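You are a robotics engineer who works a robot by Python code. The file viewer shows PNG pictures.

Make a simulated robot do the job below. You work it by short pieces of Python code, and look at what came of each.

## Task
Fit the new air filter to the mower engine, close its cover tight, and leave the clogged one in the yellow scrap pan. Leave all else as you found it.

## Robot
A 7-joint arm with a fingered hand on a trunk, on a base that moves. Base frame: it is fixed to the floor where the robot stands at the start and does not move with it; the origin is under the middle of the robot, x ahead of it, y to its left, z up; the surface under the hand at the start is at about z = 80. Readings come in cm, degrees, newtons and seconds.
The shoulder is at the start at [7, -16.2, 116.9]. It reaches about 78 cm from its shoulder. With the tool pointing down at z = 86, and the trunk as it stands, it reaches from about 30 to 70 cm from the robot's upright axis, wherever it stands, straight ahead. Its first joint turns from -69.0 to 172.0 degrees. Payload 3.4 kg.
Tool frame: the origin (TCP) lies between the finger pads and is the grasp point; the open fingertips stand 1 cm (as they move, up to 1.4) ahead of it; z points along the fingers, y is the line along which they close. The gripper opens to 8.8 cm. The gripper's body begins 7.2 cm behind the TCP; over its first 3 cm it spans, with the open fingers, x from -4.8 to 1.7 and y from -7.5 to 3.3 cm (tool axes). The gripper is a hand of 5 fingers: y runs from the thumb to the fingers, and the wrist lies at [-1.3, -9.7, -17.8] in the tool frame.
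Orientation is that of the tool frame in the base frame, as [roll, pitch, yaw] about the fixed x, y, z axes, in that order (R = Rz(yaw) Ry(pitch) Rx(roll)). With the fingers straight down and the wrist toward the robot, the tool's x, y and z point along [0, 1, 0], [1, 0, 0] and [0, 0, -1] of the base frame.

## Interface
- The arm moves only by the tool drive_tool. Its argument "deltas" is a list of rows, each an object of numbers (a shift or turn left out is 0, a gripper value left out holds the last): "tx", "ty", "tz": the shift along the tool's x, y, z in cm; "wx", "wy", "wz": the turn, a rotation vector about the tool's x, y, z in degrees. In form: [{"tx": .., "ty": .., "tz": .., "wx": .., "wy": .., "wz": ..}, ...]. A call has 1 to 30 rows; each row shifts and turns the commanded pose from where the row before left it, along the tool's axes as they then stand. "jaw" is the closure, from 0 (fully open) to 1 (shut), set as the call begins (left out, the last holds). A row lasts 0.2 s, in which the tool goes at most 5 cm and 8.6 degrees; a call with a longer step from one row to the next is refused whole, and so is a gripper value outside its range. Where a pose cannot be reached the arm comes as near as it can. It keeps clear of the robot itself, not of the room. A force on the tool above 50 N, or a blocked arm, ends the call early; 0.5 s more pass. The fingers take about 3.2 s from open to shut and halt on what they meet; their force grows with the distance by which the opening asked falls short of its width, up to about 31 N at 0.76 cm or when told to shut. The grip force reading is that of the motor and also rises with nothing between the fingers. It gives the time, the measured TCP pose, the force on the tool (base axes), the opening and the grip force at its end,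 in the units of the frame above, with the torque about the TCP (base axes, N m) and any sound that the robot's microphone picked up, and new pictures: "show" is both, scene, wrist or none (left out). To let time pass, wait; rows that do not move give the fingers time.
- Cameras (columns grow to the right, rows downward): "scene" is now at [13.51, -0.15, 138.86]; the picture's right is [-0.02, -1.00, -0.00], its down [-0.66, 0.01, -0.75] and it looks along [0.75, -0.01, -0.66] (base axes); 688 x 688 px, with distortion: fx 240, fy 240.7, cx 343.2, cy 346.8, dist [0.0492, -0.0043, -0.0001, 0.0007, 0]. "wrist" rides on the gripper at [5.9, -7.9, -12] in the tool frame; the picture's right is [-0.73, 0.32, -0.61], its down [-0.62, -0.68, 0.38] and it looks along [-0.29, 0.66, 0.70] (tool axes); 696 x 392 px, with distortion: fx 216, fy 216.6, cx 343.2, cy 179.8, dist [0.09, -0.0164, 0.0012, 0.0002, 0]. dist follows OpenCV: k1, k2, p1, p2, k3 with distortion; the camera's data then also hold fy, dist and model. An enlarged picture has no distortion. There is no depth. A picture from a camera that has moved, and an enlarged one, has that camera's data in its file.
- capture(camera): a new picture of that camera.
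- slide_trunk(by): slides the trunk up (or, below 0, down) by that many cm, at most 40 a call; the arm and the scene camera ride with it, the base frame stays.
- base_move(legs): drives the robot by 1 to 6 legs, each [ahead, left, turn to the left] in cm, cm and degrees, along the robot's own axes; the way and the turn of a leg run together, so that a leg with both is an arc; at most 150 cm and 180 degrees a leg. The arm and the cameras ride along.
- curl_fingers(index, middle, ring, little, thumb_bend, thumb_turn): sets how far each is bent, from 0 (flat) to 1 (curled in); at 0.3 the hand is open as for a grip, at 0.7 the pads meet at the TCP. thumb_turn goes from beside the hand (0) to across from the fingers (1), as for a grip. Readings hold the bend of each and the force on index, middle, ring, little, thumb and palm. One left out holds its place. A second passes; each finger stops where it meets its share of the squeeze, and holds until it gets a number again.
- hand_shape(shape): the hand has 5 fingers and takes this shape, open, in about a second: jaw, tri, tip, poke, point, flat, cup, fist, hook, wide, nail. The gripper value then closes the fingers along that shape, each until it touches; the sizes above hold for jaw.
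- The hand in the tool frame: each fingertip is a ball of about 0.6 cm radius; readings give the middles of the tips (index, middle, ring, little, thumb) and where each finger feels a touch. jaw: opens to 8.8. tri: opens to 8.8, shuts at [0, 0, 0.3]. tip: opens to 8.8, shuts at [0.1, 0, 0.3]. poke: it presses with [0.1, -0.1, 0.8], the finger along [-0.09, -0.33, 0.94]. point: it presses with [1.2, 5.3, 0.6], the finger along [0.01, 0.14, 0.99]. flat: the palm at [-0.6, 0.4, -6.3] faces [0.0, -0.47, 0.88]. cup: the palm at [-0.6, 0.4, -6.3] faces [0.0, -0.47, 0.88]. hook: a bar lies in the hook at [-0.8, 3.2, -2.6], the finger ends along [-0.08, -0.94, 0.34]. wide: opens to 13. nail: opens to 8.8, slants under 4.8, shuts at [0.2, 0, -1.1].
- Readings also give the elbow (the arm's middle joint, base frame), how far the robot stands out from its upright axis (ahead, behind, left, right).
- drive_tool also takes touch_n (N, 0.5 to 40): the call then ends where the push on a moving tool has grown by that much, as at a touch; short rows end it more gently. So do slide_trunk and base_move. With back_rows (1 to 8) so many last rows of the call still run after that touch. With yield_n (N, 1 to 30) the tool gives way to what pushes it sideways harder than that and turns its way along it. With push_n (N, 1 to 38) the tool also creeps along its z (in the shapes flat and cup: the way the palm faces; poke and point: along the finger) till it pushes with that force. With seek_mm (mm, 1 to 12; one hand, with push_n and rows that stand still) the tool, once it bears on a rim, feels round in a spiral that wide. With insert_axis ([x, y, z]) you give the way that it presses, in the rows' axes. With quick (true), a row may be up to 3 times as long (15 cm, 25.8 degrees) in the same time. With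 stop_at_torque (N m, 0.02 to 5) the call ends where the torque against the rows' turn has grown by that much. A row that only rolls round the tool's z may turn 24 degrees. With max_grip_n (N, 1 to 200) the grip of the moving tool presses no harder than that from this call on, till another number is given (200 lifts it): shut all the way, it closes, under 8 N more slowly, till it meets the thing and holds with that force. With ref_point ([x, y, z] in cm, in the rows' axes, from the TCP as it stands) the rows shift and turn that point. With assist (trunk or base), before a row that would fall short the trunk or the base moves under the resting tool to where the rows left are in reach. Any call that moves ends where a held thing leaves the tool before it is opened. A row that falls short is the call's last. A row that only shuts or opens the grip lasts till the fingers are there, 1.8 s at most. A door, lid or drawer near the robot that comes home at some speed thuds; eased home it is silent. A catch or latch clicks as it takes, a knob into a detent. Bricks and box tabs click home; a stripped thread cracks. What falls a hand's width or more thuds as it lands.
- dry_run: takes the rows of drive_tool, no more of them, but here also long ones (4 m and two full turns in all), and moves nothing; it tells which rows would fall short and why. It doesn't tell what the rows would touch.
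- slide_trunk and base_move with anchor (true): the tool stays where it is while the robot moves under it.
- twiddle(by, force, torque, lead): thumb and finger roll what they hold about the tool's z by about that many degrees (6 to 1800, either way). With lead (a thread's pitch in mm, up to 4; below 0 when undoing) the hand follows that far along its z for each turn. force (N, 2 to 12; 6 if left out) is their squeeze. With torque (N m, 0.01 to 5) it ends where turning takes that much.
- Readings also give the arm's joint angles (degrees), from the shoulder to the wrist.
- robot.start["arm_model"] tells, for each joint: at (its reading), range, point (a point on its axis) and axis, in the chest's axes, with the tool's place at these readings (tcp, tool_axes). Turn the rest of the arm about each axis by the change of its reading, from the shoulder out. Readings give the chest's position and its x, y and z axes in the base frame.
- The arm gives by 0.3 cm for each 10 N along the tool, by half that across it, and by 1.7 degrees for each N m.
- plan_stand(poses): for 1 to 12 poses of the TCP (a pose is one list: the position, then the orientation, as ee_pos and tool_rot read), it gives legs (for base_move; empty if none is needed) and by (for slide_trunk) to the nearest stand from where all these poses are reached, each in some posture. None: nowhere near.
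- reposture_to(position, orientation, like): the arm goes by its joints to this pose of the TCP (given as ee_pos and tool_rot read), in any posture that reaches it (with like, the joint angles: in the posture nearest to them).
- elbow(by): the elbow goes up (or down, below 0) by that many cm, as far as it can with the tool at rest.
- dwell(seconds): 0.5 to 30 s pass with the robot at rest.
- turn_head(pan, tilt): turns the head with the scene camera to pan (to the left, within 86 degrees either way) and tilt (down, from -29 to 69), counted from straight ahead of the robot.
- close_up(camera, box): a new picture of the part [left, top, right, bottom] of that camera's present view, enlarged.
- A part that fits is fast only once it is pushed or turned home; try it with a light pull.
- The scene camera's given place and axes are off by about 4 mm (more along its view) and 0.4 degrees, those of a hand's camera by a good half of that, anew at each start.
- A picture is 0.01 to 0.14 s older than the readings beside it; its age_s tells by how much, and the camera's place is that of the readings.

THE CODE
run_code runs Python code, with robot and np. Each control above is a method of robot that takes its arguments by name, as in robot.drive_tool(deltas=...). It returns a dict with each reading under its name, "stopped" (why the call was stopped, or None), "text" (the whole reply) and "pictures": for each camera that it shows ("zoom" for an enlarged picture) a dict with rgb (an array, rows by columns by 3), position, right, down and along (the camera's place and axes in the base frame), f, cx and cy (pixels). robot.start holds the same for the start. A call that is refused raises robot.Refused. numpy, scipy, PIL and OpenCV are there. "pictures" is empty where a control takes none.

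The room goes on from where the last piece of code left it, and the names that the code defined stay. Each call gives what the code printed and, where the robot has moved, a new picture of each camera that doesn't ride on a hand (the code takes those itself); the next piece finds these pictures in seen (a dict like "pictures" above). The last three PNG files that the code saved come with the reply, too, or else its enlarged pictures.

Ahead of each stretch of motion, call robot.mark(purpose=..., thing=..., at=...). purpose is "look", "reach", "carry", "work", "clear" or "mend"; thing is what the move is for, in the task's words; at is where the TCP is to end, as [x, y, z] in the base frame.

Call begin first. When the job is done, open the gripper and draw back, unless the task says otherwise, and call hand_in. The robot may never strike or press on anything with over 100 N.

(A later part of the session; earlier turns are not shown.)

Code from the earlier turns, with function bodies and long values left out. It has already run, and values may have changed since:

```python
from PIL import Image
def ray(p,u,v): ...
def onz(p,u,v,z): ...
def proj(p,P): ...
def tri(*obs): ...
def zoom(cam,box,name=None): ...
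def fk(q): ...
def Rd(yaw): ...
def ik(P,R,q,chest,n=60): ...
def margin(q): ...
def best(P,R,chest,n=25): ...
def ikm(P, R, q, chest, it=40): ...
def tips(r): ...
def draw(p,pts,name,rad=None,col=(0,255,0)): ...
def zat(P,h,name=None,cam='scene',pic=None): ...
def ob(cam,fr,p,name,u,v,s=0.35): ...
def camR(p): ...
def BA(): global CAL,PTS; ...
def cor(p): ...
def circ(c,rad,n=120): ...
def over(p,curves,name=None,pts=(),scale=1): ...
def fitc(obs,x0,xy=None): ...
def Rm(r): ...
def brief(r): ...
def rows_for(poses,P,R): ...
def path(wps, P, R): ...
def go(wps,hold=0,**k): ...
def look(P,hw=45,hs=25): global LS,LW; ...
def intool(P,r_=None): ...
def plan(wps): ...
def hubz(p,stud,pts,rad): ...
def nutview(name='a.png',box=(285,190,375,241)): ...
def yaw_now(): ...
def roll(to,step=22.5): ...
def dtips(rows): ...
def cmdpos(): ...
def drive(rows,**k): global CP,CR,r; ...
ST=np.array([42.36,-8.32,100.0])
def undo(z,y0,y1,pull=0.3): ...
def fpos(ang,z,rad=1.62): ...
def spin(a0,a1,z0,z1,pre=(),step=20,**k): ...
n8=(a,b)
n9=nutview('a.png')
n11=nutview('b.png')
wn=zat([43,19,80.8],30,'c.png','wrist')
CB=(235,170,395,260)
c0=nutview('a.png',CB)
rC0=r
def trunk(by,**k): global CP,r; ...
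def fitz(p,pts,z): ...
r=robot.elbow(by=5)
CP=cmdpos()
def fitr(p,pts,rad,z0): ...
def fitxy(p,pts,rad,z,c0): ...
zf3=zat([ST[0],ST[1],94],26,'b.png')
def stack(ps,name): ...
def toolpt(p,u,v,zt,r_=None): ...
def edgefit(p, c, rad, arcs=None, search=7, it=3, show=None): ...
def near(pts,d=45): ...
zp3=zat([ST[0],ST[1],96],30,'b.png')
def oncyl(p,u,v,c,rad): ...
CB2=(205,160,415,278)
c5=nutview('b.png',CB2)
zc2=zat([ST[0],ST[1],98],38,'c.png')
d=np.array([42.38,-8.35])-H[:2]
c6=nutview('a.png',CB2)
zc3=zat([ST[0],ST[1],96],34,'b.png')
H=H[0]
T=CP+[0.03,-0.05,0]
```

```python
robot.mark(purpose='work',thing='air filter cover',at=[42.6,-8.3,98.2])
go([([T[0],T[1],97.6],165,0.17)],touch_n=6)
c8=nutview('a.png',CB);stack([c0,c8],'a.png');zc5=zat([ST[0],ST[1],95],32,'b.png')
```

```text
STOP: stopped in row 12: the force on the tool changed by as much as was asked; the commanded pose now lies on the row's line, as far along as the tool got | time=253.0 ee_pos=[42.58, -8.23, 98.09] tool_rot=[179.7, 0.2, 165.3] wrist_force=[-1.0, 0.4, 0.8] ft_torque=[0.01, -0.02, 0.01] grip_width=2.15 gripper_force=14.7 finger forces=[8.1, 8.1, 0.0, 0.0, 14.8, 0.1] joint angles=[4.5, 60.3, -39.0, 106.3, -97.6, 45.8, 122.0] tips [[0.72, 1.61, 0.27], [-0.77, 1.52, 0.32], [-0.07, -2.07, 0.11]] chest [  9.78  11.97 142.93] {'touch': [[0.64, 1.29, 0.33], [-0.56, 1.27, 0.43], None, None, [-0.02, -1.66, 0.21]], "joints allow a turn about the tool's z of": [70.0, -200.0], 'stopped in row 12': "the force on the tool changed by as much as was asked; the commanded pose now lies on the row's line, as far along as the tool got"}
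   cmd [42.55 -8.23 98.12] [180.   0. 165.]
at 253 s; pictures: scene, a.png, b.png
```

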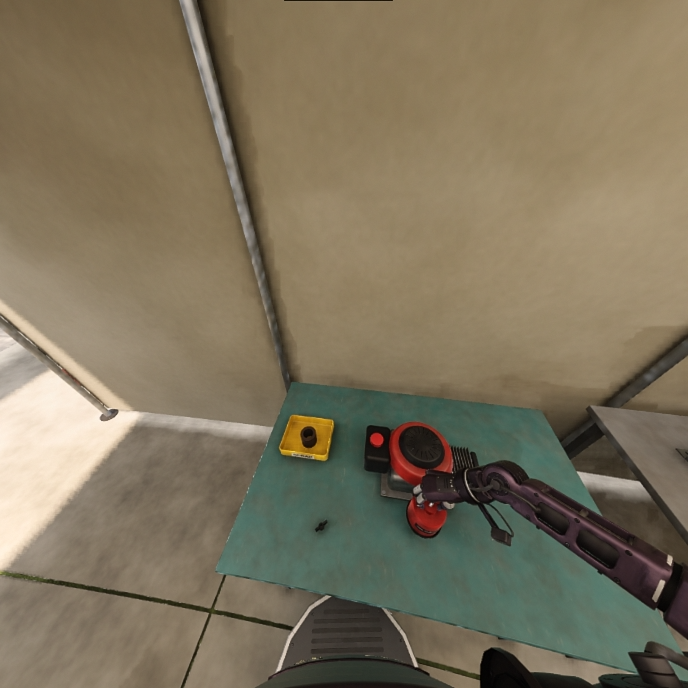

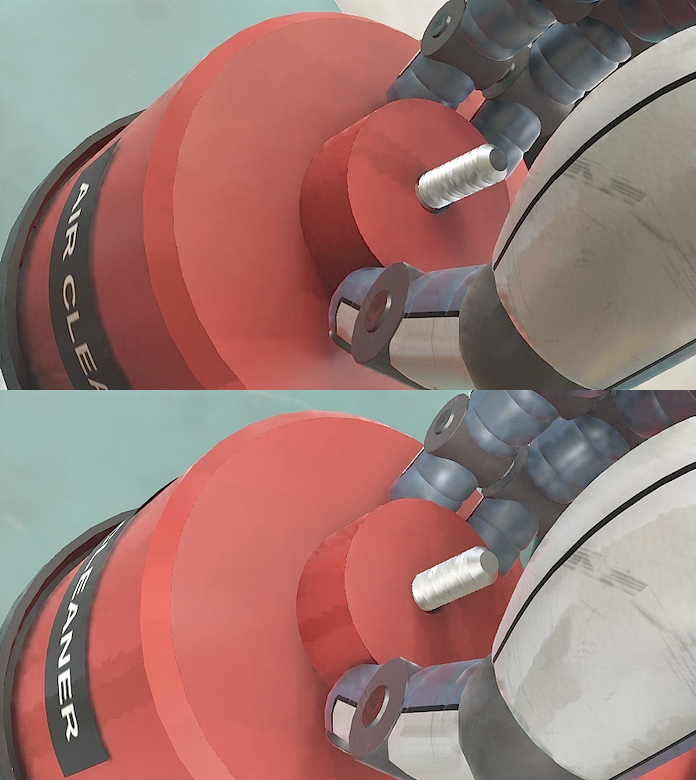

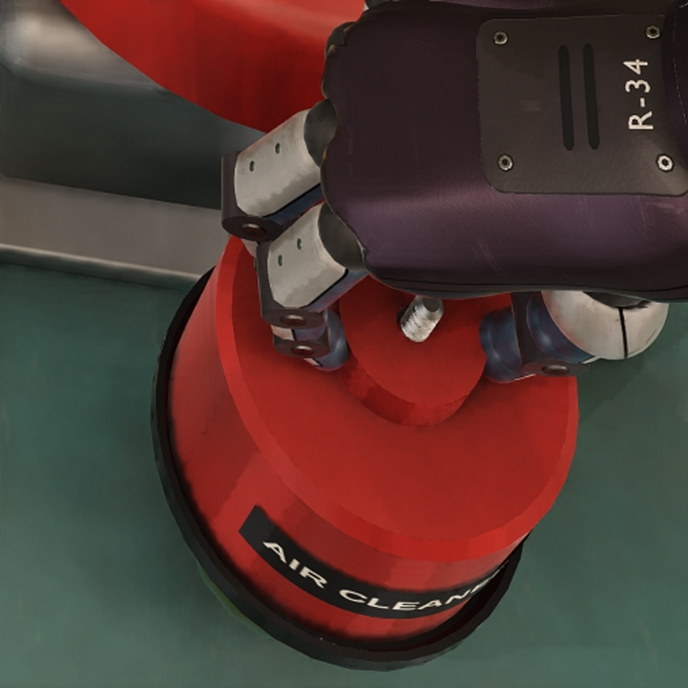

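```python
robot.mark(purpose='clear',thing='air filter cover',at=[42.5,-8.2,103])
drive([{'tz':-0.05}]*3+[{'tz':-0.5},{'tz':-1.5},{'tz':-2.6}],jaw=0.5)
p=cor(wn);NH=onz(p,327,172,81.1);a=onz(p,268,32,81.85);b=onz(p,455,277,81.85);wd=np.degrees(np.arctan2(*(a-b)[1::-1]));print(NH,wd,np.linalg.norm(a-b))
print('in tool at set-down',toolpt(n11,389,198,-0.1,dict(ee_pos=[42.99,19.02,80.94],tool_rot=[179.8,0,140])))
rows=plan([([42.5,0,103],160,3.3),([43,12,97],145,3.5),([43,18.5,89],wd,3.2),([43,19,84],wd,2),([43,19,81.2],wd,0.9)])
t=robot.dry_run(deltas=rows)['text'];print(len(rows),t)
zc6=zat([42.1,-9,95],32,'a.png')
```

```text
STOP: None | time=255.5 ee_pos=[42.48, -8.15, 102.97] tool_rot=[179.8, 0.2, 165.3] wrist_force=[-1.0, 0.7, -0.1] ft_torque=[0.01, -0.04, -0.01] grip_width=4.43 gripper_force=0.0 finger forces=[0.0, 0.1, 0.0, 0.1, 0.0, 0.0] joint angles=[5.2, 65.9, -36.5, 114.9, -97.2, 47.8, 129.1] tips [[0.71, 2.77, 0.41], [-0.8, 2.74, 0.37], [0.03, -2.95, 0.38]] chest [  9.77  11.97 142.94] {"joints allow a turn about the tool's z of": [70.0, -200.0]}
   cmd [ 42.55  -8.23 102.87] [180.   0. 165.]
[42.62 19.   81.1 ] 122.27834566570218 3.6296686031423007
in tool at set-down [ 0.1   0.14 -0.1 ]
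18 would fall short: row 9, 10, 11 (row 9: joint 5, 7 at its end (1 is at the shoulder); short by 1.8 cm and 4.0 degrees; another posture of the arm reaches the last pose; with assist the robot looks for a place from which the rows are in reach)
fingertips at the last pose, as now bent (base frame): [[44.9, 21.1, 80.8], [45.7, 19.9, 80.8], [43.6, 16.9, 85.8], [44.0, 16.1, 86.4], [40.5, 17.5, 80.9]]
at 256 s; pictures: scene, a.png
```

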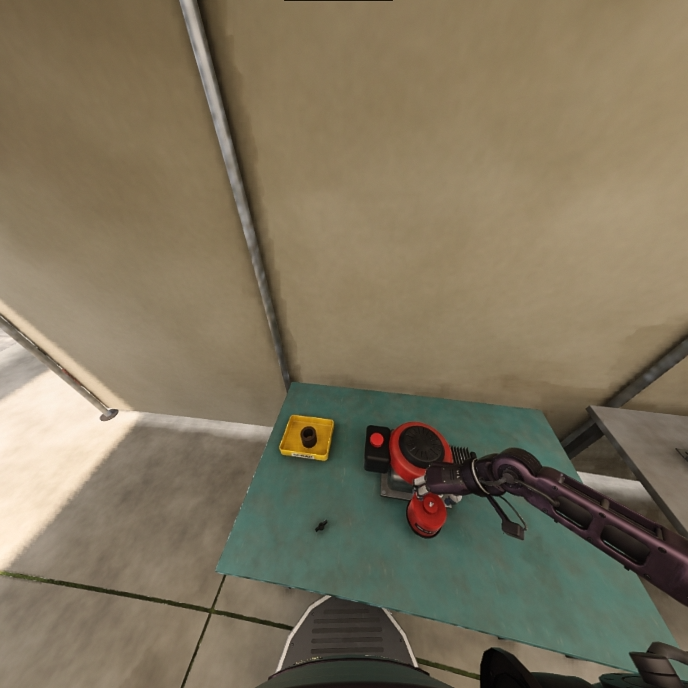

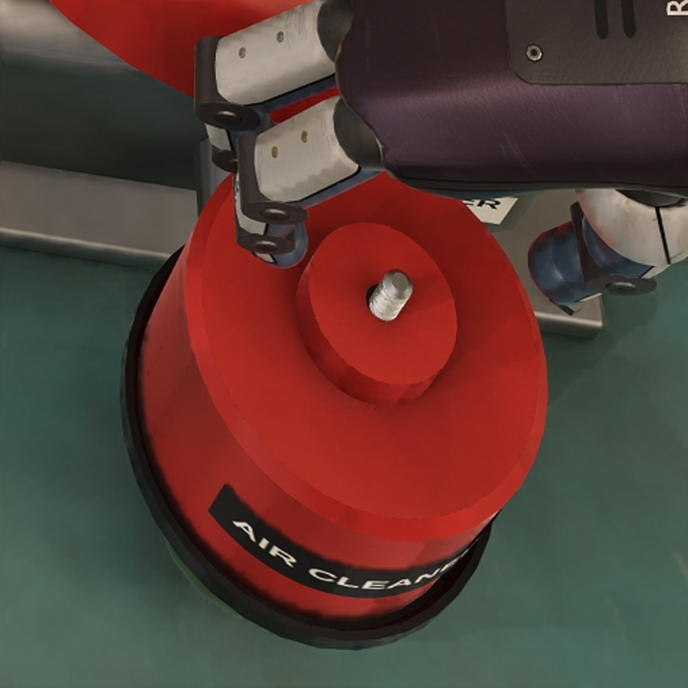

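```python
zn=zat([43,19,81],18,'a.png')
cands={
'A':[([42.5,0,103],165,3.3),([42.8,12,96],165,3.5),([42.8,18.5,88],155,3.2),([42.8,19,84],125,2),([42.8,19,82.5],125,0.9)],
'B':[([43,-3,103],135,3.3),([43,12,97],125,3.5),([42.8,18.5,89],125,3.2),([42.8,19,82.5],125,2)],
'C':[([42.5,0,103],165,3.3),([45,14,96],160,3.5),([44,20,88],135,3.2),([42.8,19,84],125,2),([42.8,19,82.5],125,0.9)],
'D':[([42.5,0,103],160,3.3),([43,12,97],145,2.5),([42.8,18.5,89],125,1.5),([42.8,19,82.5],125,2)]}
for k,v in cands.items():
    rows=plan(v);print(k,len(rows),robot.dry_run(deltas=rows+[{'tz':1.5}])['text'].split('\n')[0])
```

```text
A 17 would fall short: row 14, 15 (row 14: joint 5 at its end (1 is at the shoulder); short by 0.9 cm and 7.0 degrees; another posture of the arm reaches the last pose; with assist the robot looks for a place from which the rows are in reach)
B 17 would fall short: row 8, 9, 10, 11, 12, 13 (row 8: joint 5, 7 at its end (1 is at the shoulder); short by 1.2 cm and 1.0 degrees; another posture of the arm reaches the last pose; with assist the robot looks for a place from which the rows are in reach)
C 17 would fall short: row 12, 13, 14, 15 (row 12: joint 5, 7 at its end (1 is at the shoulder); short by 2.6 cm and 7.0 degrees; another posture of the arm reaches the last pose; with assist the robot looks for a place from which the rows are in reach)
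D 20 would fall short: row 12, 13, 14, 15, 16 (row 12: joint 5, 7 at its end (1 is at the shoulder); short by 0.8 cm and 2.0 degrees; another posture of the arm reaches the last pose; with assist the robot looks for a place from which the rows are in reach)
at 256 s; pictures: scene, a.png
```

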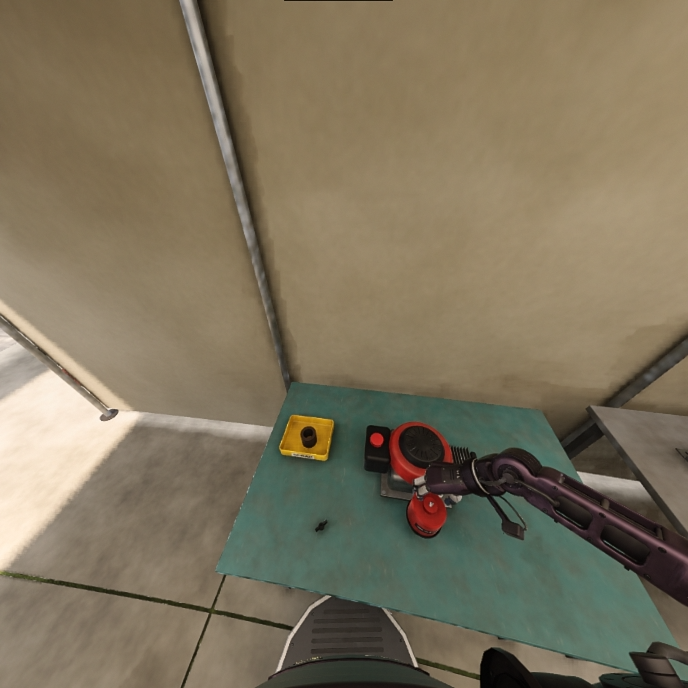

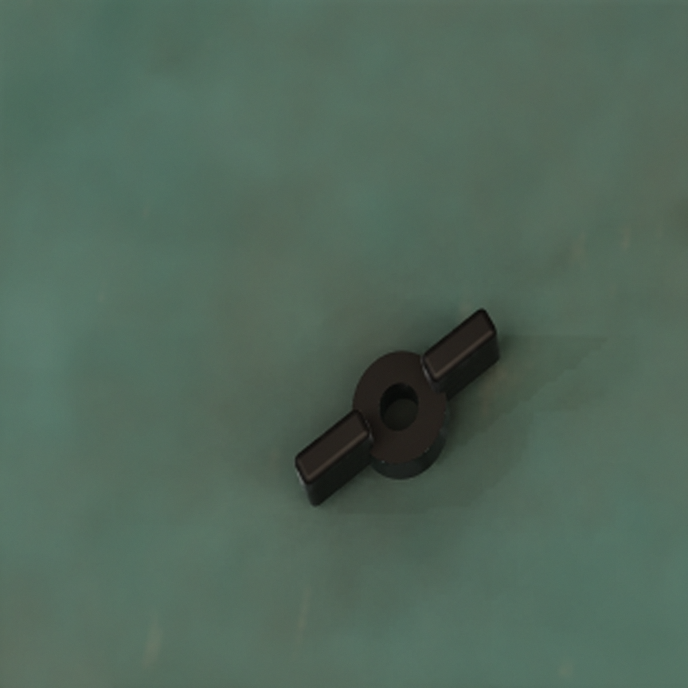

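```python
print(tri((cor(wn),327,172),(cor(zn),399,407)),onz(cor(zn),399,407,81.1))
a=onz(cor(zn),301,468,81.85);b=onz(cor(zn),489,320,81.85);print(np.degrees(np.arctan2(*(a-b)[1::-1])))
chest=np.array(r['chest position']);qa=np.array(r['joint angles'])
def sim(qa,qb):
    for s in np.linspace(0,1,11):
        p,R,pts,_=fk(qa+(qb-qa)*s);p=p+chest
        print('  ',p.round(1),(p+R@[5.9,-7.9,-12]).round(),(pts[5]+chest).round(),(pts[3]+chest).round(),round(np.degrees(np.arccos(-R[2,2]))))
for like in([21,22,-80,90,-10,-45,55],[5,10,-50,90,-10,-45,30]):
    qb,e=ik([42.8,19,88],Rd(124),like,chest);print(qb,e);sim(qa,qb)
```

```text
(array([42.83, 19.01, 80.8 ]), [0.05, 0.05]) [42.77 18.94 81.1 ]
123.31395359502163
[ 20.35  17.75 -80.78  88.82  -6.82 -50.18  54.8 ] 0.0019554049277016247
   [ 42.5  -8.3 103. ] [ 35. -14. 115.] [ 41. -18. 121.] [ 20. -32. 129.] 0
   [ 43.7  -2.8 102.9] [ 35. -11. 113.] [ 41. -16. 118.] [ 21. -30. 127.] 13
   [ 45.3   1.8 103.1] [ 36.  -7. 111.] [ 41. -14. 116.] [ 21. -29. 125.] 23
   [ 47.1   5.5 103.1] [ 36.  -4. 109.] [ 41. -11. 113.] [ 22. -27. 123.] 31
   [ 48.8   8.4 102.6] [ 37.   0. 108.] [ 40.  -8. 111.] [ 23. -25. 121.] 36
   [ 50.1  10.7 101.2] [ 37.   4. 107.] [ 40.  -5. 110.] [ 24. -23. 119.] 37
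   [50.7 12.7 99.1] [ 38.   8. 105.] [ 39.  -1. 108.] [ 24. -21. 118.] 34
   [50.3 14.6 96.3] [ 37.  11. 104.] [ 38.   2. 107.] [ 25. -18. 117.] 29
   [48.9 16.3 93.3] [ 36.  14. 102.] [ 38.   6. 106.] [ 26. -16. 116.] 21
   [46.3 17.8 90.4] [ 35.  17. 101.] [ 37.   9. 106.] [ 27. -13. 115.] 11
code74:8: RuntimeWarning: invalid value encountered in arccos
  print('  ',p.round(1),(p+R@[5.9,-7.9,-12]).round(),(pts[5]+chest).round(),(pts[3]+chest).round(),round(np.degrees(np.arccos(-R[2,2]))))
Traceback (most recent call last):
  File "code74", line 10, in <module>
    qb,e=ik([42.8,19,88],Rd(124),like,chest);print(qb,e);sim(qa,qb)
                                                         ~~~^^^^^^^
  File "code74", line 8, in sim
    print('  ',p.round(1),(p+R@[5.9,-7.9,-12]).round(),(pts[5]+chest).round(),(pts[3]+chest).round(),round(np.degrees(np.arccos(-R[2,2]))))
                                                                                                     ~~~~~^^^^^^^^^^^^^^^^^^^^^^^^^^^^^^^^
ValueError: cannot convert float NaN to integer
at 256 s; pictures: none, as the robot has not moved
```

```python
robot.mark(purpose='reach',thing='wing nut of the air filter cover',at=[42.8,19,81.1])
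go([([43,1,104],163,3.2)],jaw=0.62)
r=robot.reposture_to(position=[42.85,19.0,88],orientation=[180,0,124],like=[20,18,-80,89,-7,-50,55]);brief(r)
CR=Rd(124);CP=np.array([42.85,19.0,88]);print(cmdpos())
go([([42.85,19.0,83.5],124,2),([42.85,19.0,81.5],124,0.7)])
n12=nutview('a.png');stack([n11,n12],'a.png')
```

```text
STOP: None | time=256.7 ee_pos=[42.88, 1.17, 103.86] tool_rot=[179.9, 0.1, 163.4] wrist_force=[-0.7, 0.4, -0.1] ft_torque=[-0.03, -0.03, 0.0] grip_width=3.24 gripper_force=0.2 finger forces=[0.1, 0.0, 0.1, 0.1, 0.1, 0.0] joint angles=[11.3, 51.9, -41.0, 122.5, -118.3, 57.6, 151.9] tips [[0.67, 2.2, 0.36], [-0.77, 2.31, 0.28], [-0.02, -2.33, 0.36]] chest [  9.79  12.   142.82] {"joints allow a turn about the tool's z of": [40.0, -220.0]}
   cmd [ 43.   1. 104.] [180.   0. 163.]
STOP: None | time=259.2 ee_pos=[42.89, 18.98, 87.98] tool_rot=[180.0, -0.1, 123.8] wrist_force=[-0.3, 0.0, -0.4] ft_torque=[-0.01, 0.0, -0.01] grip_width=3.22 gripper_force=0.1 finger forces=[0.0, 0.1, 0.0, 0.0, 0.0, 0.0] joint angles=[21.8, 18.4, -83.0, 89.2, -6.9, -50.4, 57.3] tips [[0.67, 2.2, 0.36], [-0.77, 2.31, 0.28], [-0.02, -2.33, 0.36]] chest [  9.89  12.18 142.82] {}
[42.85 19.   87.99]
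STOP: None | time=260.9 ee_pos=[42.77, 19.07, 81.52] tool_rot=[179.9, -0.2, 123.7] wrist_force=[0.0, 0.2, 0.0] ft_torque=[0.01, -0.01, 0.03] grip_width=3.22 gripper_force=0.0 finger forces=[0.0, 0.1, 0.0, 0.0, 0.0, 0.0] joint angles=[18.3, 12.0, -81.1, 69.2, -14.0, -36.3, 61.0] tips [[0.67, 2.2, 0.36], [-0.77, 2.31, 0.28], [-0.02, -2.33, 0.36]] chest [  9.87  12.18 142.82] {"joints allow a turn about the tool's z of": [50.0, -90.0]}
   cmd [42.85 19.   81.5 ] [180.  -0. 124.]
at 261 s; pictures: scene, a.png
```

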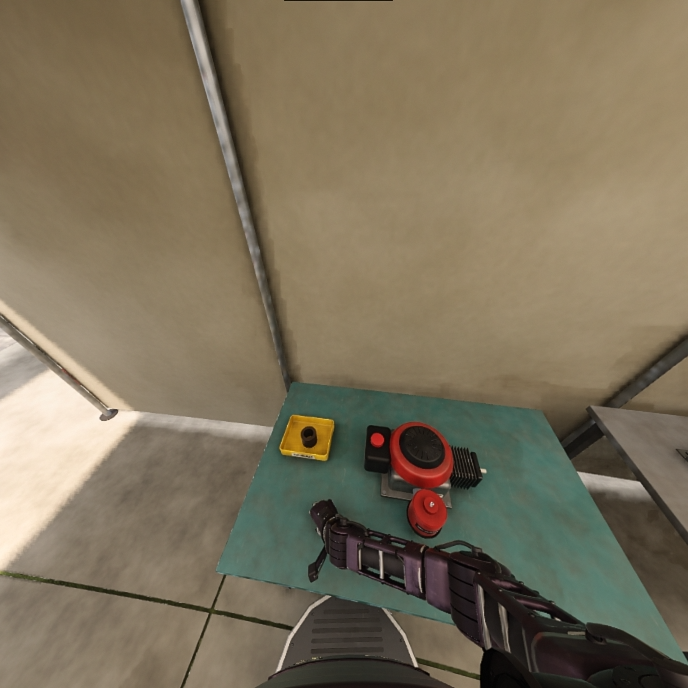

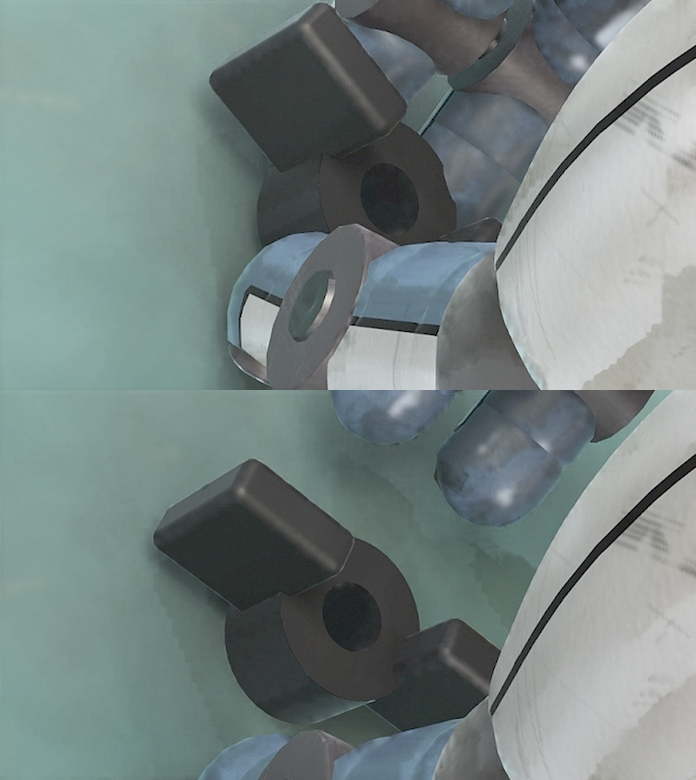

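```python
rset=dict(ee_pos=[42.99,19.02,80.94],tool_rot=[179.8,0,140])
refn=toolpt(n11,389,198,-0.1,rset);a=toolpt(n12,352,226,0.48);d=a-refn;print(refn,a,d)
dx,dy=float(d[0]),float(d[1]-0.1)
drive([{'tx':dx/2,'ty':dy/2}]*2+[{'tz':0.05}]*3+[{'tz':0.08}]*8,jaw=0.78,touch_n=2)
n13=nutview('a.png');stack([n11,n13],'a.png')
```

```text
[ 0.1   0.14 -0.1 ] [-0.01  0.05  0.48] [-0.11 -0.09  0.58]
STOP: stopped in row 11: the force on the tool changed by as much as was asked; the commanded pose now lies on the row's line, as far along as the tool got | time=263.7 ee_pos=[42.77, 18.92, 80.94] tool_rot=[179.9, -0.2, 123.7] wrist_force=[0.1, 0.0, 0.3] ft_torque=[0.0, -0.02, 0.0] grip_width=1.96 gripper_force=0.1 finger forces=[0.1, 0.0, 0.0, 0.0, 0.0, 0.0] joint angles=[17.9, 11.7, -80.8, 68.0, -14.6, -35.4, 61.2] tips [[0.74, 1.57, 0.29], [-0.77, 1.5, 0.32], [-0.03, -1.57, 0.29]] chest [  9.88  12.19 142.82] {"joints allow a turn about the tool's z of": [50.0, -90.0], 'stopped in row 11': "the force on the tool changed by as much as was asked; the commanded pose now lies on the row's line, as far along as the tool got"}
   cmd [42.75 18.79 81.06] [180.  -0. 124.]
at 264 s; pictures: scene, a.png
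```

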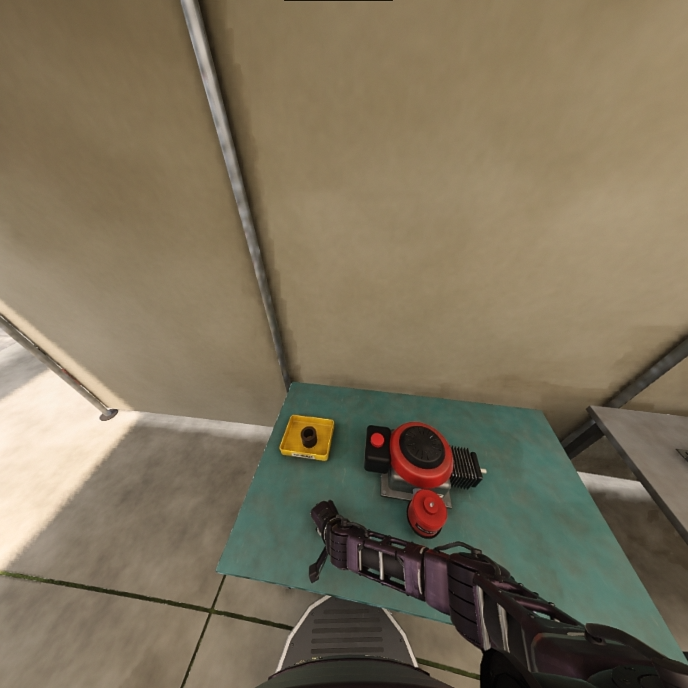

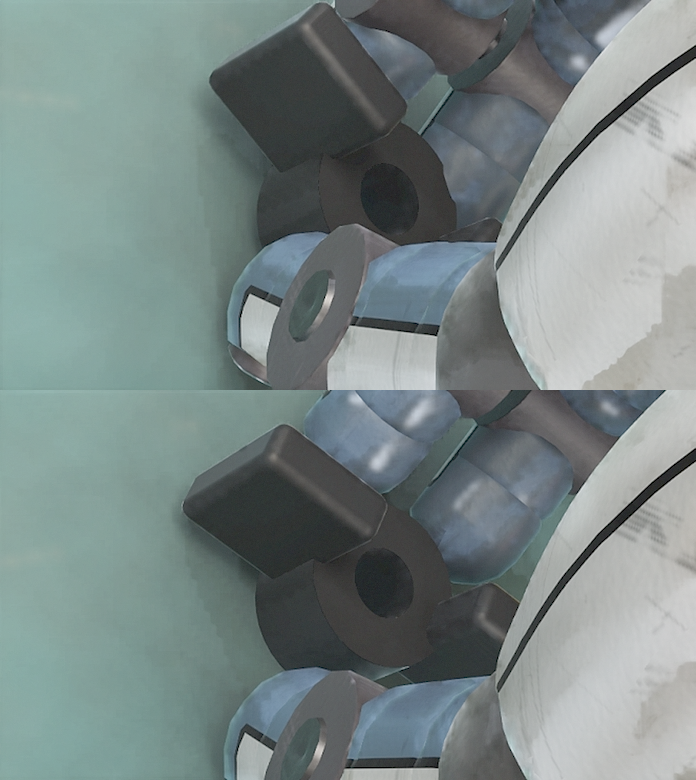

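```python
drive([{'tz':0}]*8,jaw=1.0,max_grip_n=7)
n14=nutview('a.png')
ff=r['finger forces']
if ff[0]>0.8 and ff[1]>0.8 and ff[4]>2:
    robot.mark(purpose='carry',thing='wing nut of the air filter cover',at=[42.4,-8.3,99.8])
    drive([{'tz':-0.4},{'tz':-0.8},{'tz':-0.8}])
n15=nutview('b.png');stack([n14,n15],'b.png')
```

```text
STOP: None | time=266.1 ee_pos=[42.77, 18.91, 80.94] tool_rot=[179.9, -0.2, 123.7] wrist_force=[-0.2, -0.6, -0.8] ft_torque=[-0.01, 0.0, 0.03] grip_width=0.83 gripper_force=5.2 finger forces=[3.7, 2.2, 0.1, 0.0, 5.2, 0.0] joint angles=[17.9, 11.7, -80.7, 68.0, -14.6, -35.3, 61.2] tips [[0.7, 0.97, 0.41], [-0.79, 0.89, 0.31], [0.01, -1.17, 0.2]] chest [  9.88  12.18 142.82] {'mean force': [0.05, 0.23, 0.09], 'touch': [[0.66, 0.55, 0.26], [-0.48, 0.52, 0.3], None, None, [0.12, -0.78, 0.31]], "joints allow a turn about the tool's z of": [50.0, -90.0]}
   cmd [42.75 18.79 81.06] [180.  -0. 124.]
STOP: None | time=267.0 ee_pos=[42.67, 18.68, 83.15] tool_rot=[179.9, -0.2, 123.7] wrist_force=[0.2, -0.1, -0.1] ft_torque=[0.02, 0.0, 0.01] grip_width=0.8 gripper_force=6.1 finger forces=[3.7, 3.1, 0.1, 0.0, 6.2, 0.0] joint angles=[18.5, 14.4, -80.9, 75.3, -12.0, -40.0, 59.0] tips [[0.7, 0.97, 0.41], [-0.85, 0.74, 0.33], [0.0, -1.23, 0.26]] chest [  9.87  12.16 142.82] {'touch': [[0.58, 0.59, 0.28], [-0.49, 0.45, 0.31], None, None, [0.13, -0.85, 0.26]], "joints allow a turn about the tool's z of": [60.0, -60.0]}
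   cmd [42.75 18.79 83.06] [180.  -0. 124.]
at 267 s; pictures: scene, a.png, b.png
```

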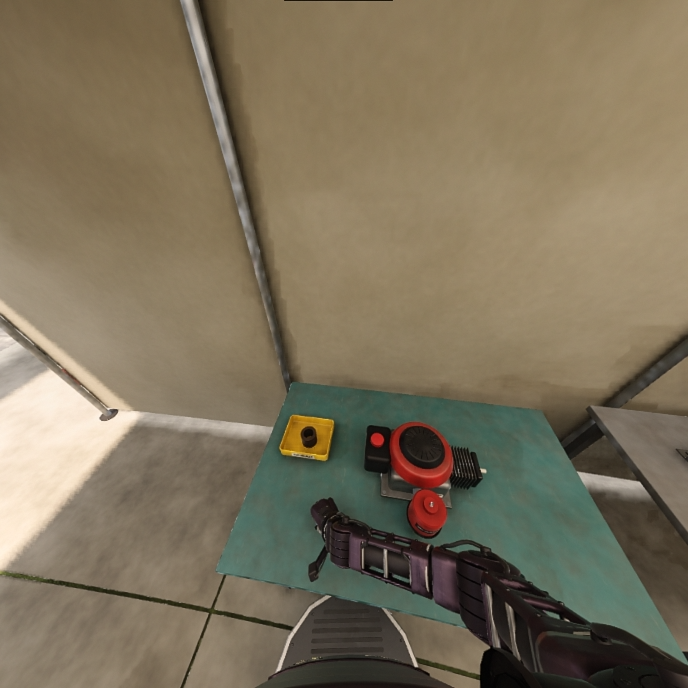

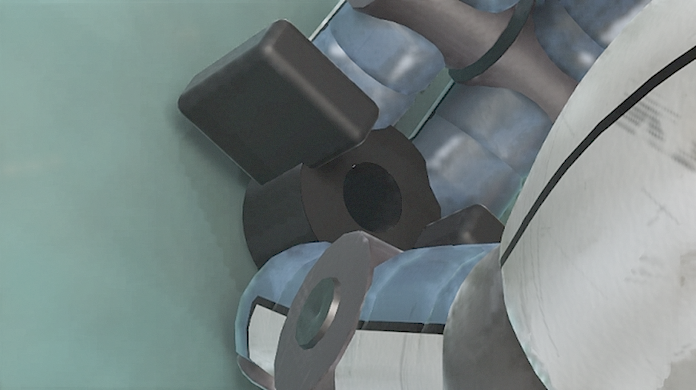

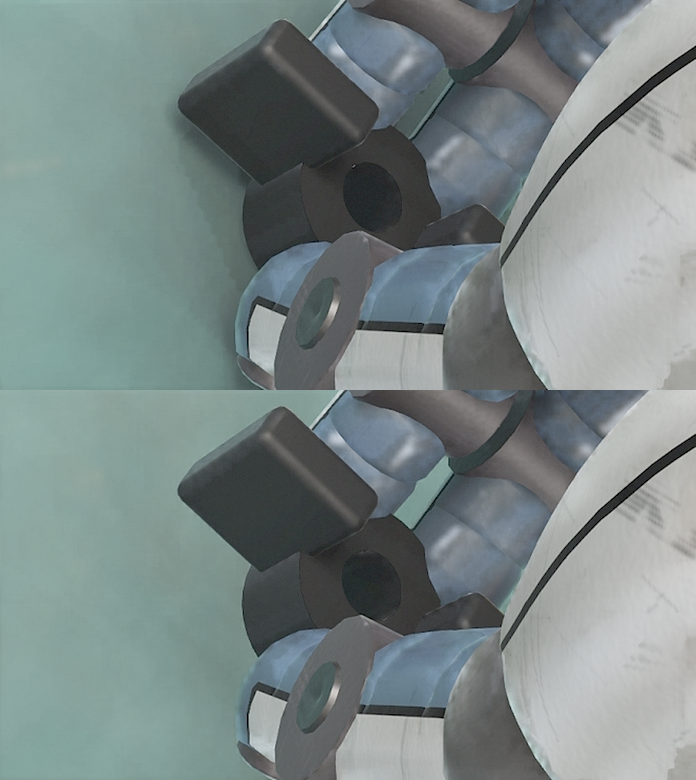

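```python
off=(toolpt(n15,371,195,0.0)-refn)*[1,1,0];print(off)
T=np.array([ST[0],ST[1],102.6])-Rd(326)@off
rows=plan([([42.8,17,93],150,3.4,13),([42.6,6,102.5],200,3.4,13),([42.4,-5,104.5],285,3,15),(T,326,1.2,14)])
t=robot.dry_run(deltas=rows)['text'];print(len(rows),t);assert t.startswith('every')
drive(rows,quick=True)
n16=nutview('a.png');stack([n9,n16],'a.png')
```

```text
[ 0.11 -0.07  0.  ]
18 every row is in reach
fingertips at the last pose, as now bent (base frame): [[42.3, -9.5, 102.3], [41.1, -8.5, 102.3], [40.7, -6.8, 108.1], [40.0, -6.2, 108.5], [42.9, -7.3, 102.3]]
STOP: None | time=271.6 ee_pos=[42.34, -8.28, 102.65] tool_rot=[180.0, 0.1, -33.9] wrist_force=[0.8, -0.1, -0.3] ft_torque=[0.0, -0.05, -0.02] grip_width=0.56 gripper_force=6.8 finger forces=[4.5, 3.1, 0.0, 0.1, 6.9, 0.0] joint angles=[87.8, 28.7, -138.8, 109.6, 87.2, -77.3, -154.9] tips [[0.72, 1.0, 0.41], [-0.86, 0.9, 0.28], [0.0, -1.23, 0.26]] chest [  9.81  12.09 142.92] {'touch': [[0.65, 0.63, 0.44], [-0.52, 0.43, 0.25], None, None, [0.1, -0.76, 0.26]], "joints allow a turn about the tool's z of": [160.0, -40.0]}
   cmd [ 42.22  -8.32 102.6 ] [180.   0. -34.]
at 272 s; pictures: scene, a.png
```

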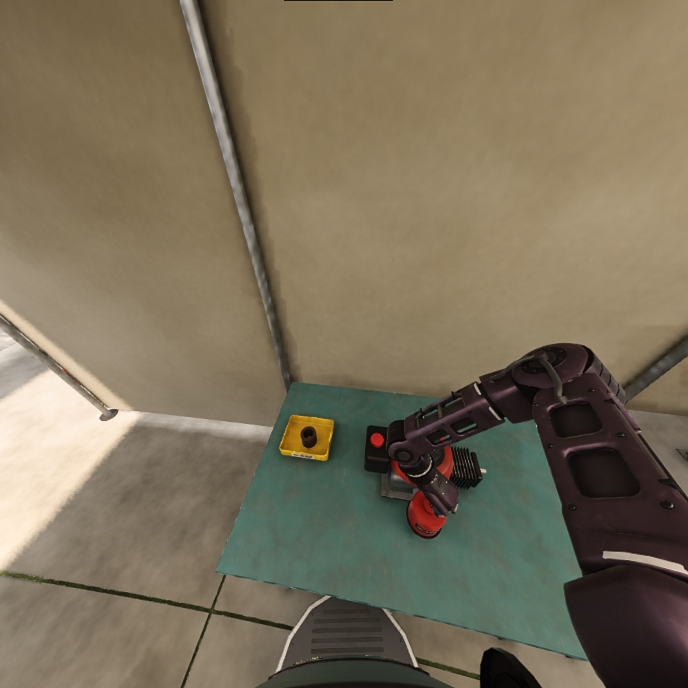

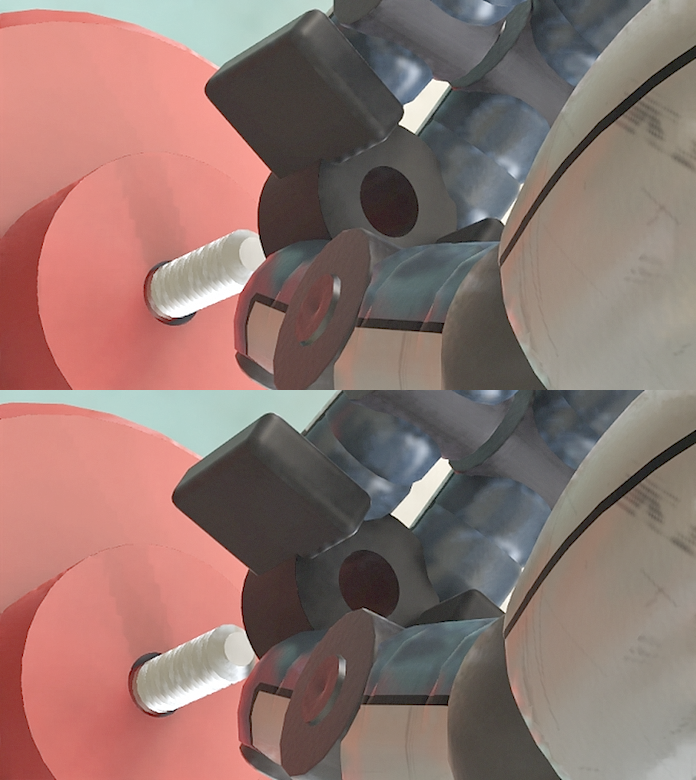

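```python
r9=dict(ee_pos=[42.37,-8.27,102.42],tool_rot=[-179.9,0.1,-34.0]);r8=dict(ee_pos=[42.37,-8.38,100.1],tool_rot=[-179.9,0.1,-33.9])
print('on stud: hole',toolpt(n8[1],390,198,-0.08,r8),'stud',toolpt(n8[1],380,200,0.03,r8))
print('ref: hole',toolpt(n9,389,201,-0.08,r9),'stud',toolpt(n9,251,251,2.39,r9))
print('now: hole',toolpt(n16,369,195,0.0),'stud',toolpt(n16,237,256,2.57))
zn2=zat([ST[0],ST[1],101],18)
Image.fromarray((255*(zn2['rgb']/255.)**0.55).astype(np.uint8)).save('b.png')
def tcirc(c,rad): return np.array(r['ee_pos'])+circ(c,rad)@Rm(r).T
h=toolpt(n16,369,195,0.0);s=toolpt(n16,237,256,2.57)
q=dict(n16);q['rgb']=(255*(n16['rgb']/255.)**0.45).astype(np.uint8)
over(q,[tcirc(h,0.8),tcirc(h,0.34),tcirc(h+[0,0,1.0],0.8),tcirc(s,0.18),tcirc(s+[0,0,1.6],0.3)],'a.png',scale=2);
```

```text
on stud: hole [ 0.11  0.08 -0.08] stud [0.14 0.07 0.03]
ref: hole [ 0.23 -0.04 -0.08] stud [0.27 0.09 2.39]
now: hole [ 0.38 -0.08  0.  ] stud [0.28 0.06 2.57]
at 272 s; pictures: b.png, a.png
```

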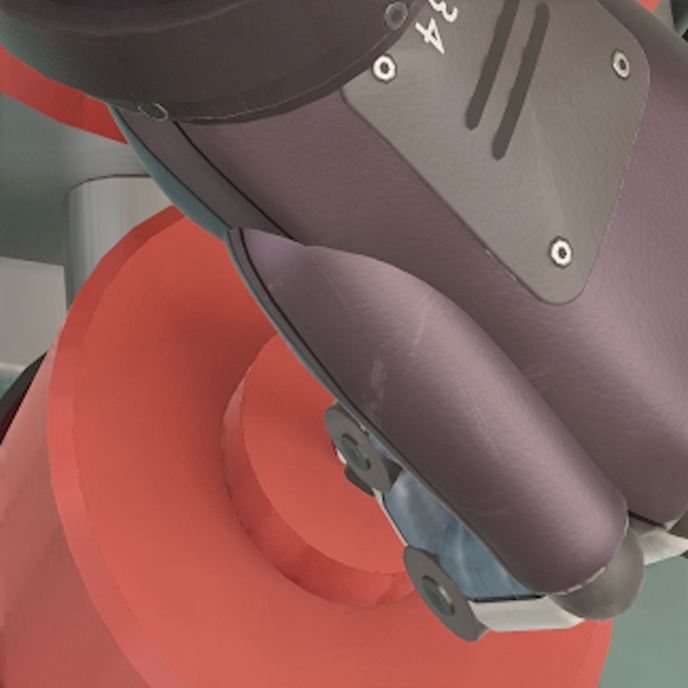

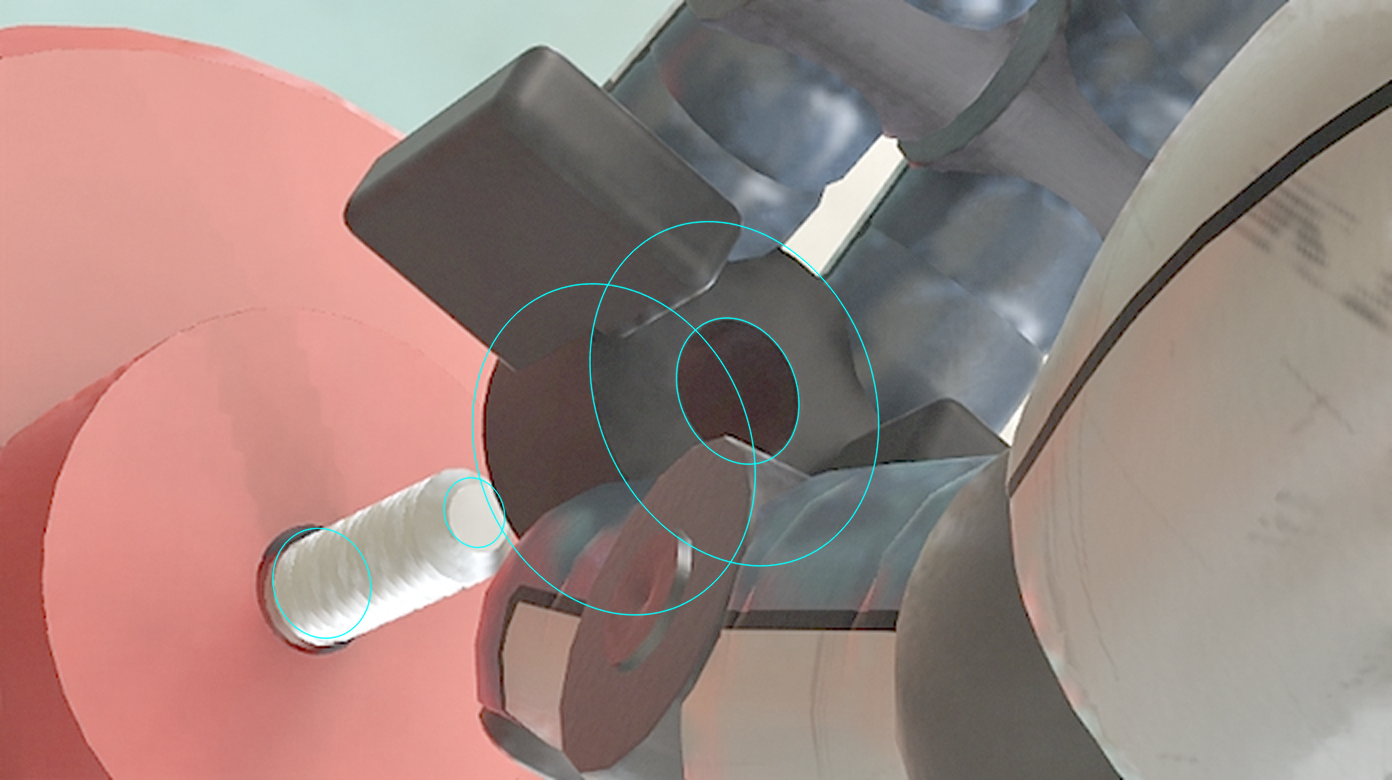

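```python
drive([{'tx':-0.035,'ty':0.025,'tz':0.4}]*2+[{'tz':0.3}]+[{'tz':0.13}]*17,touch_n=2.5)
n17=nutview('a.png');stack([n8[0],n17],'a.png')
```

```text
STOP: stopped in row 18: the force on the tool changed by as much as was asked; the commanded pose now lies on the row's line, as far along as the tool got | time=275.6 ee_pos=[42.27, -8.33, 99.81] tool_rot=[179.7, 0.1, -34.1] wrist_force=[0.8, 0.2, 1.3] ft_torque=[-0.03, -0.01, 0.01] grip_width=0.62 gripper_force=7.1 finger forces=[5.2, 2.7, 0.0, 0.1, 7.1, 0.0] joint angles=[83.6, 27.3, -139.0, 105.3, 85.4, -75.6, -155.3] tips [[0.72, 1.0, 0.41], [-0.62, 0.88, 0.35], [0.03, -1.14, 0.28]] chest [  9.83  12.11 142.92] {'touch': [[0.65, 0.67, 0.49], [-0.44, 0.64, 0.37], None, None, [0.14, -0.69, 0.29]], "joints allow a turn about the tool's z of": [160.0, -40.0], 'stopped in row 18': "the force on the tool changed by as much as was asked; the commanded pose now lies on the row's line, as far along as the tool got"}
   cmd [42.11 -8.28 99.87] [180.   0. -34.]
at 276 s; pictures: scene, a.png
```

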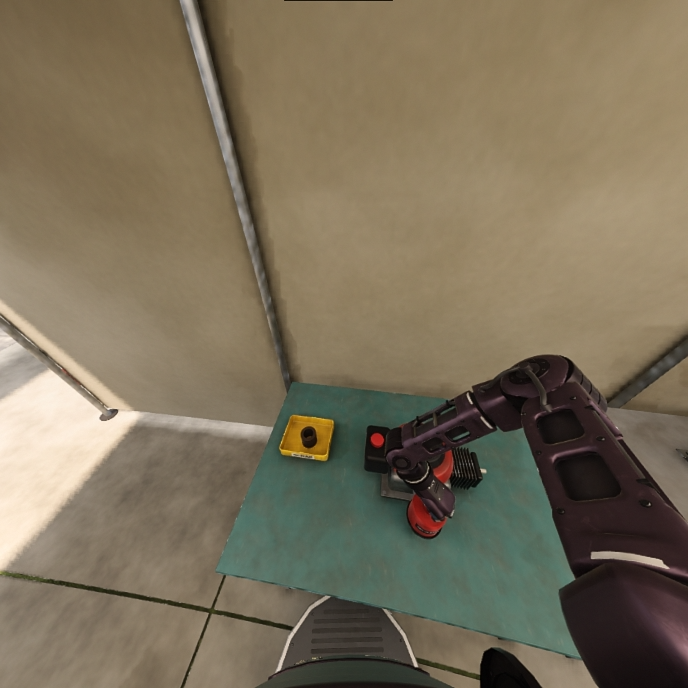

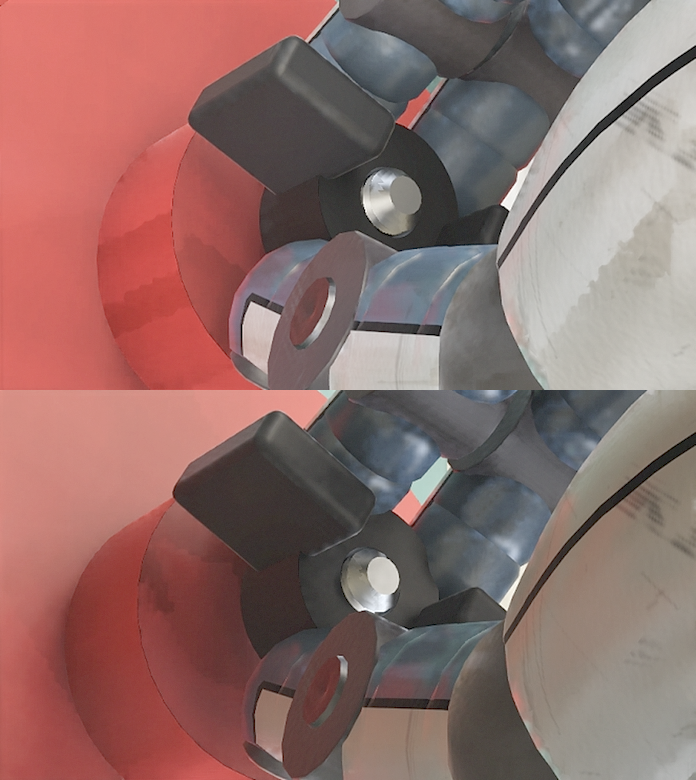

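```python
robot.mark(purpose='work',thing='wing nut of the air filter cover',at=[42.4,-8.3,99.6])
e=np.array([0.15,-0.06,0]);C=CP+CR@e;n=23
poses=[(C+[0.05*i/n,0,-0.06-0.1*i/n]-Rd(326-186*i/n)@e,Rd(326-186*i/n)) for i in range(1,n+1)]
rows=rows_for(poses,CP,CR)
t=robot.dry_run(deltas=rows)['text'];print(len(rows),t);assert t.startswith('every')
drive(rows,stop_at_torque=0.25,max_grip_n=9)
n18=nutview('a.png');stack([n17,n18],'a.png')
```

```text
23 every row is in reach
fingertips at the last pose, as now bent (base frame): [[42.6, -7.1, 99.4], [43.6, -8.1, 99.4], [43.8, -10.0, 105.3], [44.5, -10.7, 105.7], [41.8, -9.2, 99.5]]
STOP: None | time=280.7 ee_pos=[42.38, -8.32, 99.87] tool_rot=[179.7, 0.0, 140.1] wrist_force=[-1.1, -2.2, -1.8] ft_torque=[0.0, 0.0, 0.02] grip_width=0.57 gripper_force=9.2 finger forces=[6.2, 4.5, 0.0, 0.0, 9.0, 0.1] joint angles=[42.2, 73.1, -93.9, 117.5, 33.9, -19.1, 20.8] tips [[0.67, 0.76, 0.28], [-0.87, 0.78, 0.38], [0.14, -1.23, 0.3]] chest [  9.79  11.92 142.87] {'touch': [[0.47, 0.52, 0.32], [-0.56, 0.53, 0.42], None, None, [0.09, -0.75, 0.3]], "joints allow a turn about the tool's z of": [70.0, 0.0]}
   cmd [42.48 -8.37 99.71] [180.   0. 140.]
at 281 s; pictures: scene, a.png
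```

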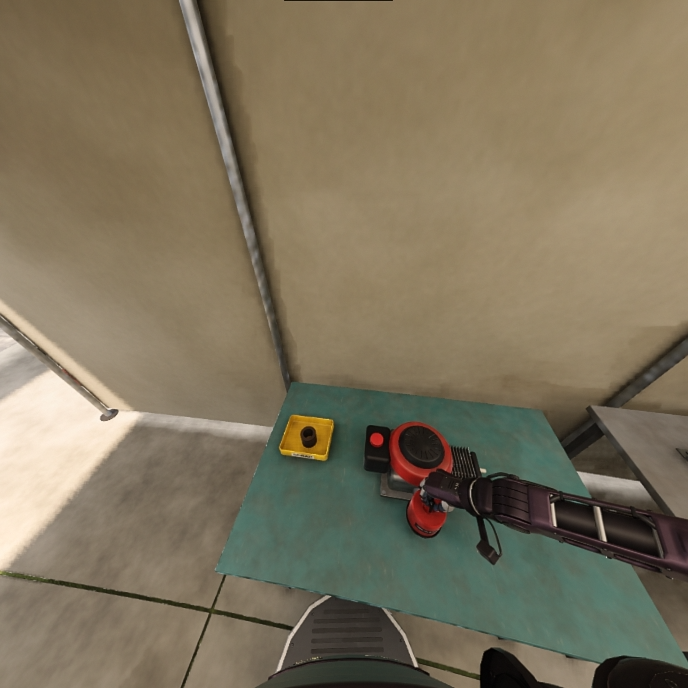

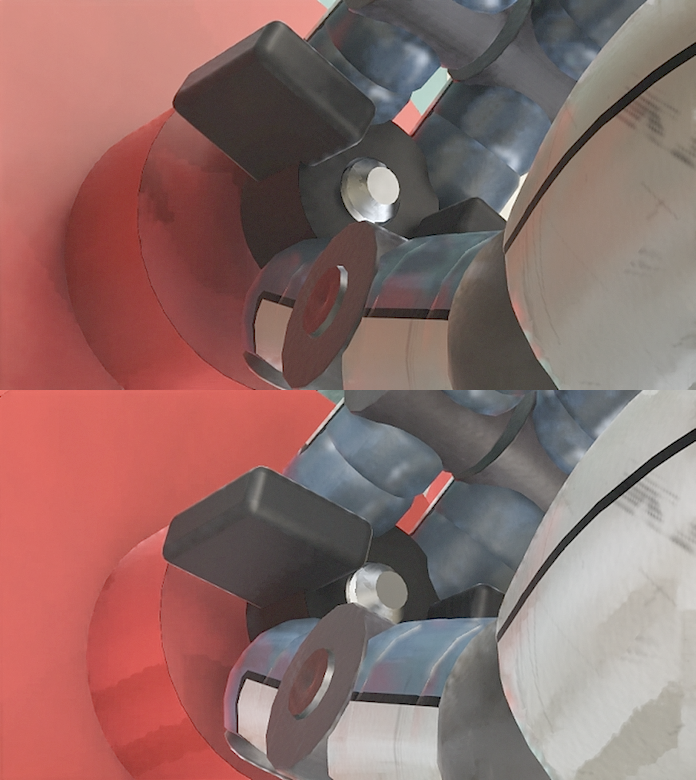

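```python
def tighten(z,y0=330,y1=135,tq=0.25,grip=10,step=22):
    rows=[{'tz':0}]*6+roll(y0,23.9)
    t=robot.dry_run(deltas=rows)['text'];assert t.startswith('every'),t
    drive(rows,jaw=0.38)
    a=nutview('a.png')
    go([([ST[0]-0.02,ST[1],z],y0,0.3)],hold=7,jaw=1.0,max_grip_n=grip)
    b=nutview('a.png')
    assert r['grip_width']<1.2
    rows=roll(y1,step)
    t=robot.dry_run(deltas=rows)['text'];assert t.startswith('every'),t
    drive(rows,stop_at_torque=tq)
    c=nutview('a.png');stack([a,b,c],'a.png');return a,b,c
m1=tighten(99.7,333)
```

```text
STOP: None | time=286.1 ee_pos=[42.47, -8.25, 99.82] tool_rot=[-179.9, 0.3, -27.2] wrist_force=[-0.9, -0.6, 0.0] ft_torque=[0.01, 0.02, -0.01] grip_width=5.58 gripper_force=0.0 finger forces=[0.0, 0.0, 0.0, 0.0, 0.0, 0.0] joint angles=[84.3, 26.1, -140.7, 106.8, 82.0, -75.6, -158.0] tips [[0.74, 3.32, 0.26], [-0.72, 3.37, 0.32], [-0.04, -3.38, 0.32]] chest [  9.92  12.04 142.86] {"joints allow a turn about the tool's z of": [170.0, -30.0]}
   cmd [42.48 -8.37 99.71] [180.   0. -27.]
STOP: None | time=288.2 ee_pos=[42.3, -8.27, 99.85] tool_rot=[-179.9, 0.3, -27.3] wrist_force=[-1.5, -2.1, -0.3] ft_torque=[-0.03, 0.02, -0.05] grip_width=0.76 gripper_force=7.4 finger forces=[2.8, 2.0, 0.0, 0.0, 2.9, 0.1] joint angles=[84.2, 26.0, -140.6, 107.1, 81.9, -75.7, -157.5] tips [[0.8, 1.1, 0.39], [-0.8, 1.02, 0.33], [-0.02, -1.15, 0.27]] chest [  9.91  12.03 142.86] {'mean force': [-0.23, -0.19, 0.18], 'touch': [[0.55, 0.7, 0.48], [-0.53, 0.78, 0.36], None, None, [0.08, -0.69, 0.31]], "joints allow a turn about the tool's z of": [170.0, -30.0]}
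   cmd [42.34 -8.32 99.7 ] [180.   0. -27.]
STOP: None | time=291.6 ee_pos=[42.36, -8.4, 99.71] tool_rot=[179.8, -0.2, 135.0] wrist_force=[0.0, -1.0, -0.5] ft_torque=[-0.03, -0.01, 0.05] grip_width=0.73 gripper_force=9.6 finger forces=[4.7, 6.0, 0.1, 0.0, 9.0, 0.0] joint angles=[35.3, 73.1, -87.1, 119.1, 25.1, -22.5, 31.5] tips [[0.69, 0.83, 0.24], [-0.73, 0.85, 0.33], [0.06, -1.26, 0.19]] chest [  9.84  11.98 142.87] {'touch': [[0.51, 0.55, 0.29], [-0.62, 0.55, 0.27], None, None, [-0.04, -0.72, 0.29]], "joints allow a turn about the tool's z of": [60.0, -10.0]}
   cmd [42.34 -8.32 99.7 ] [-180.    0.  135.]
at 292 s; pictures: scene, a.png
```

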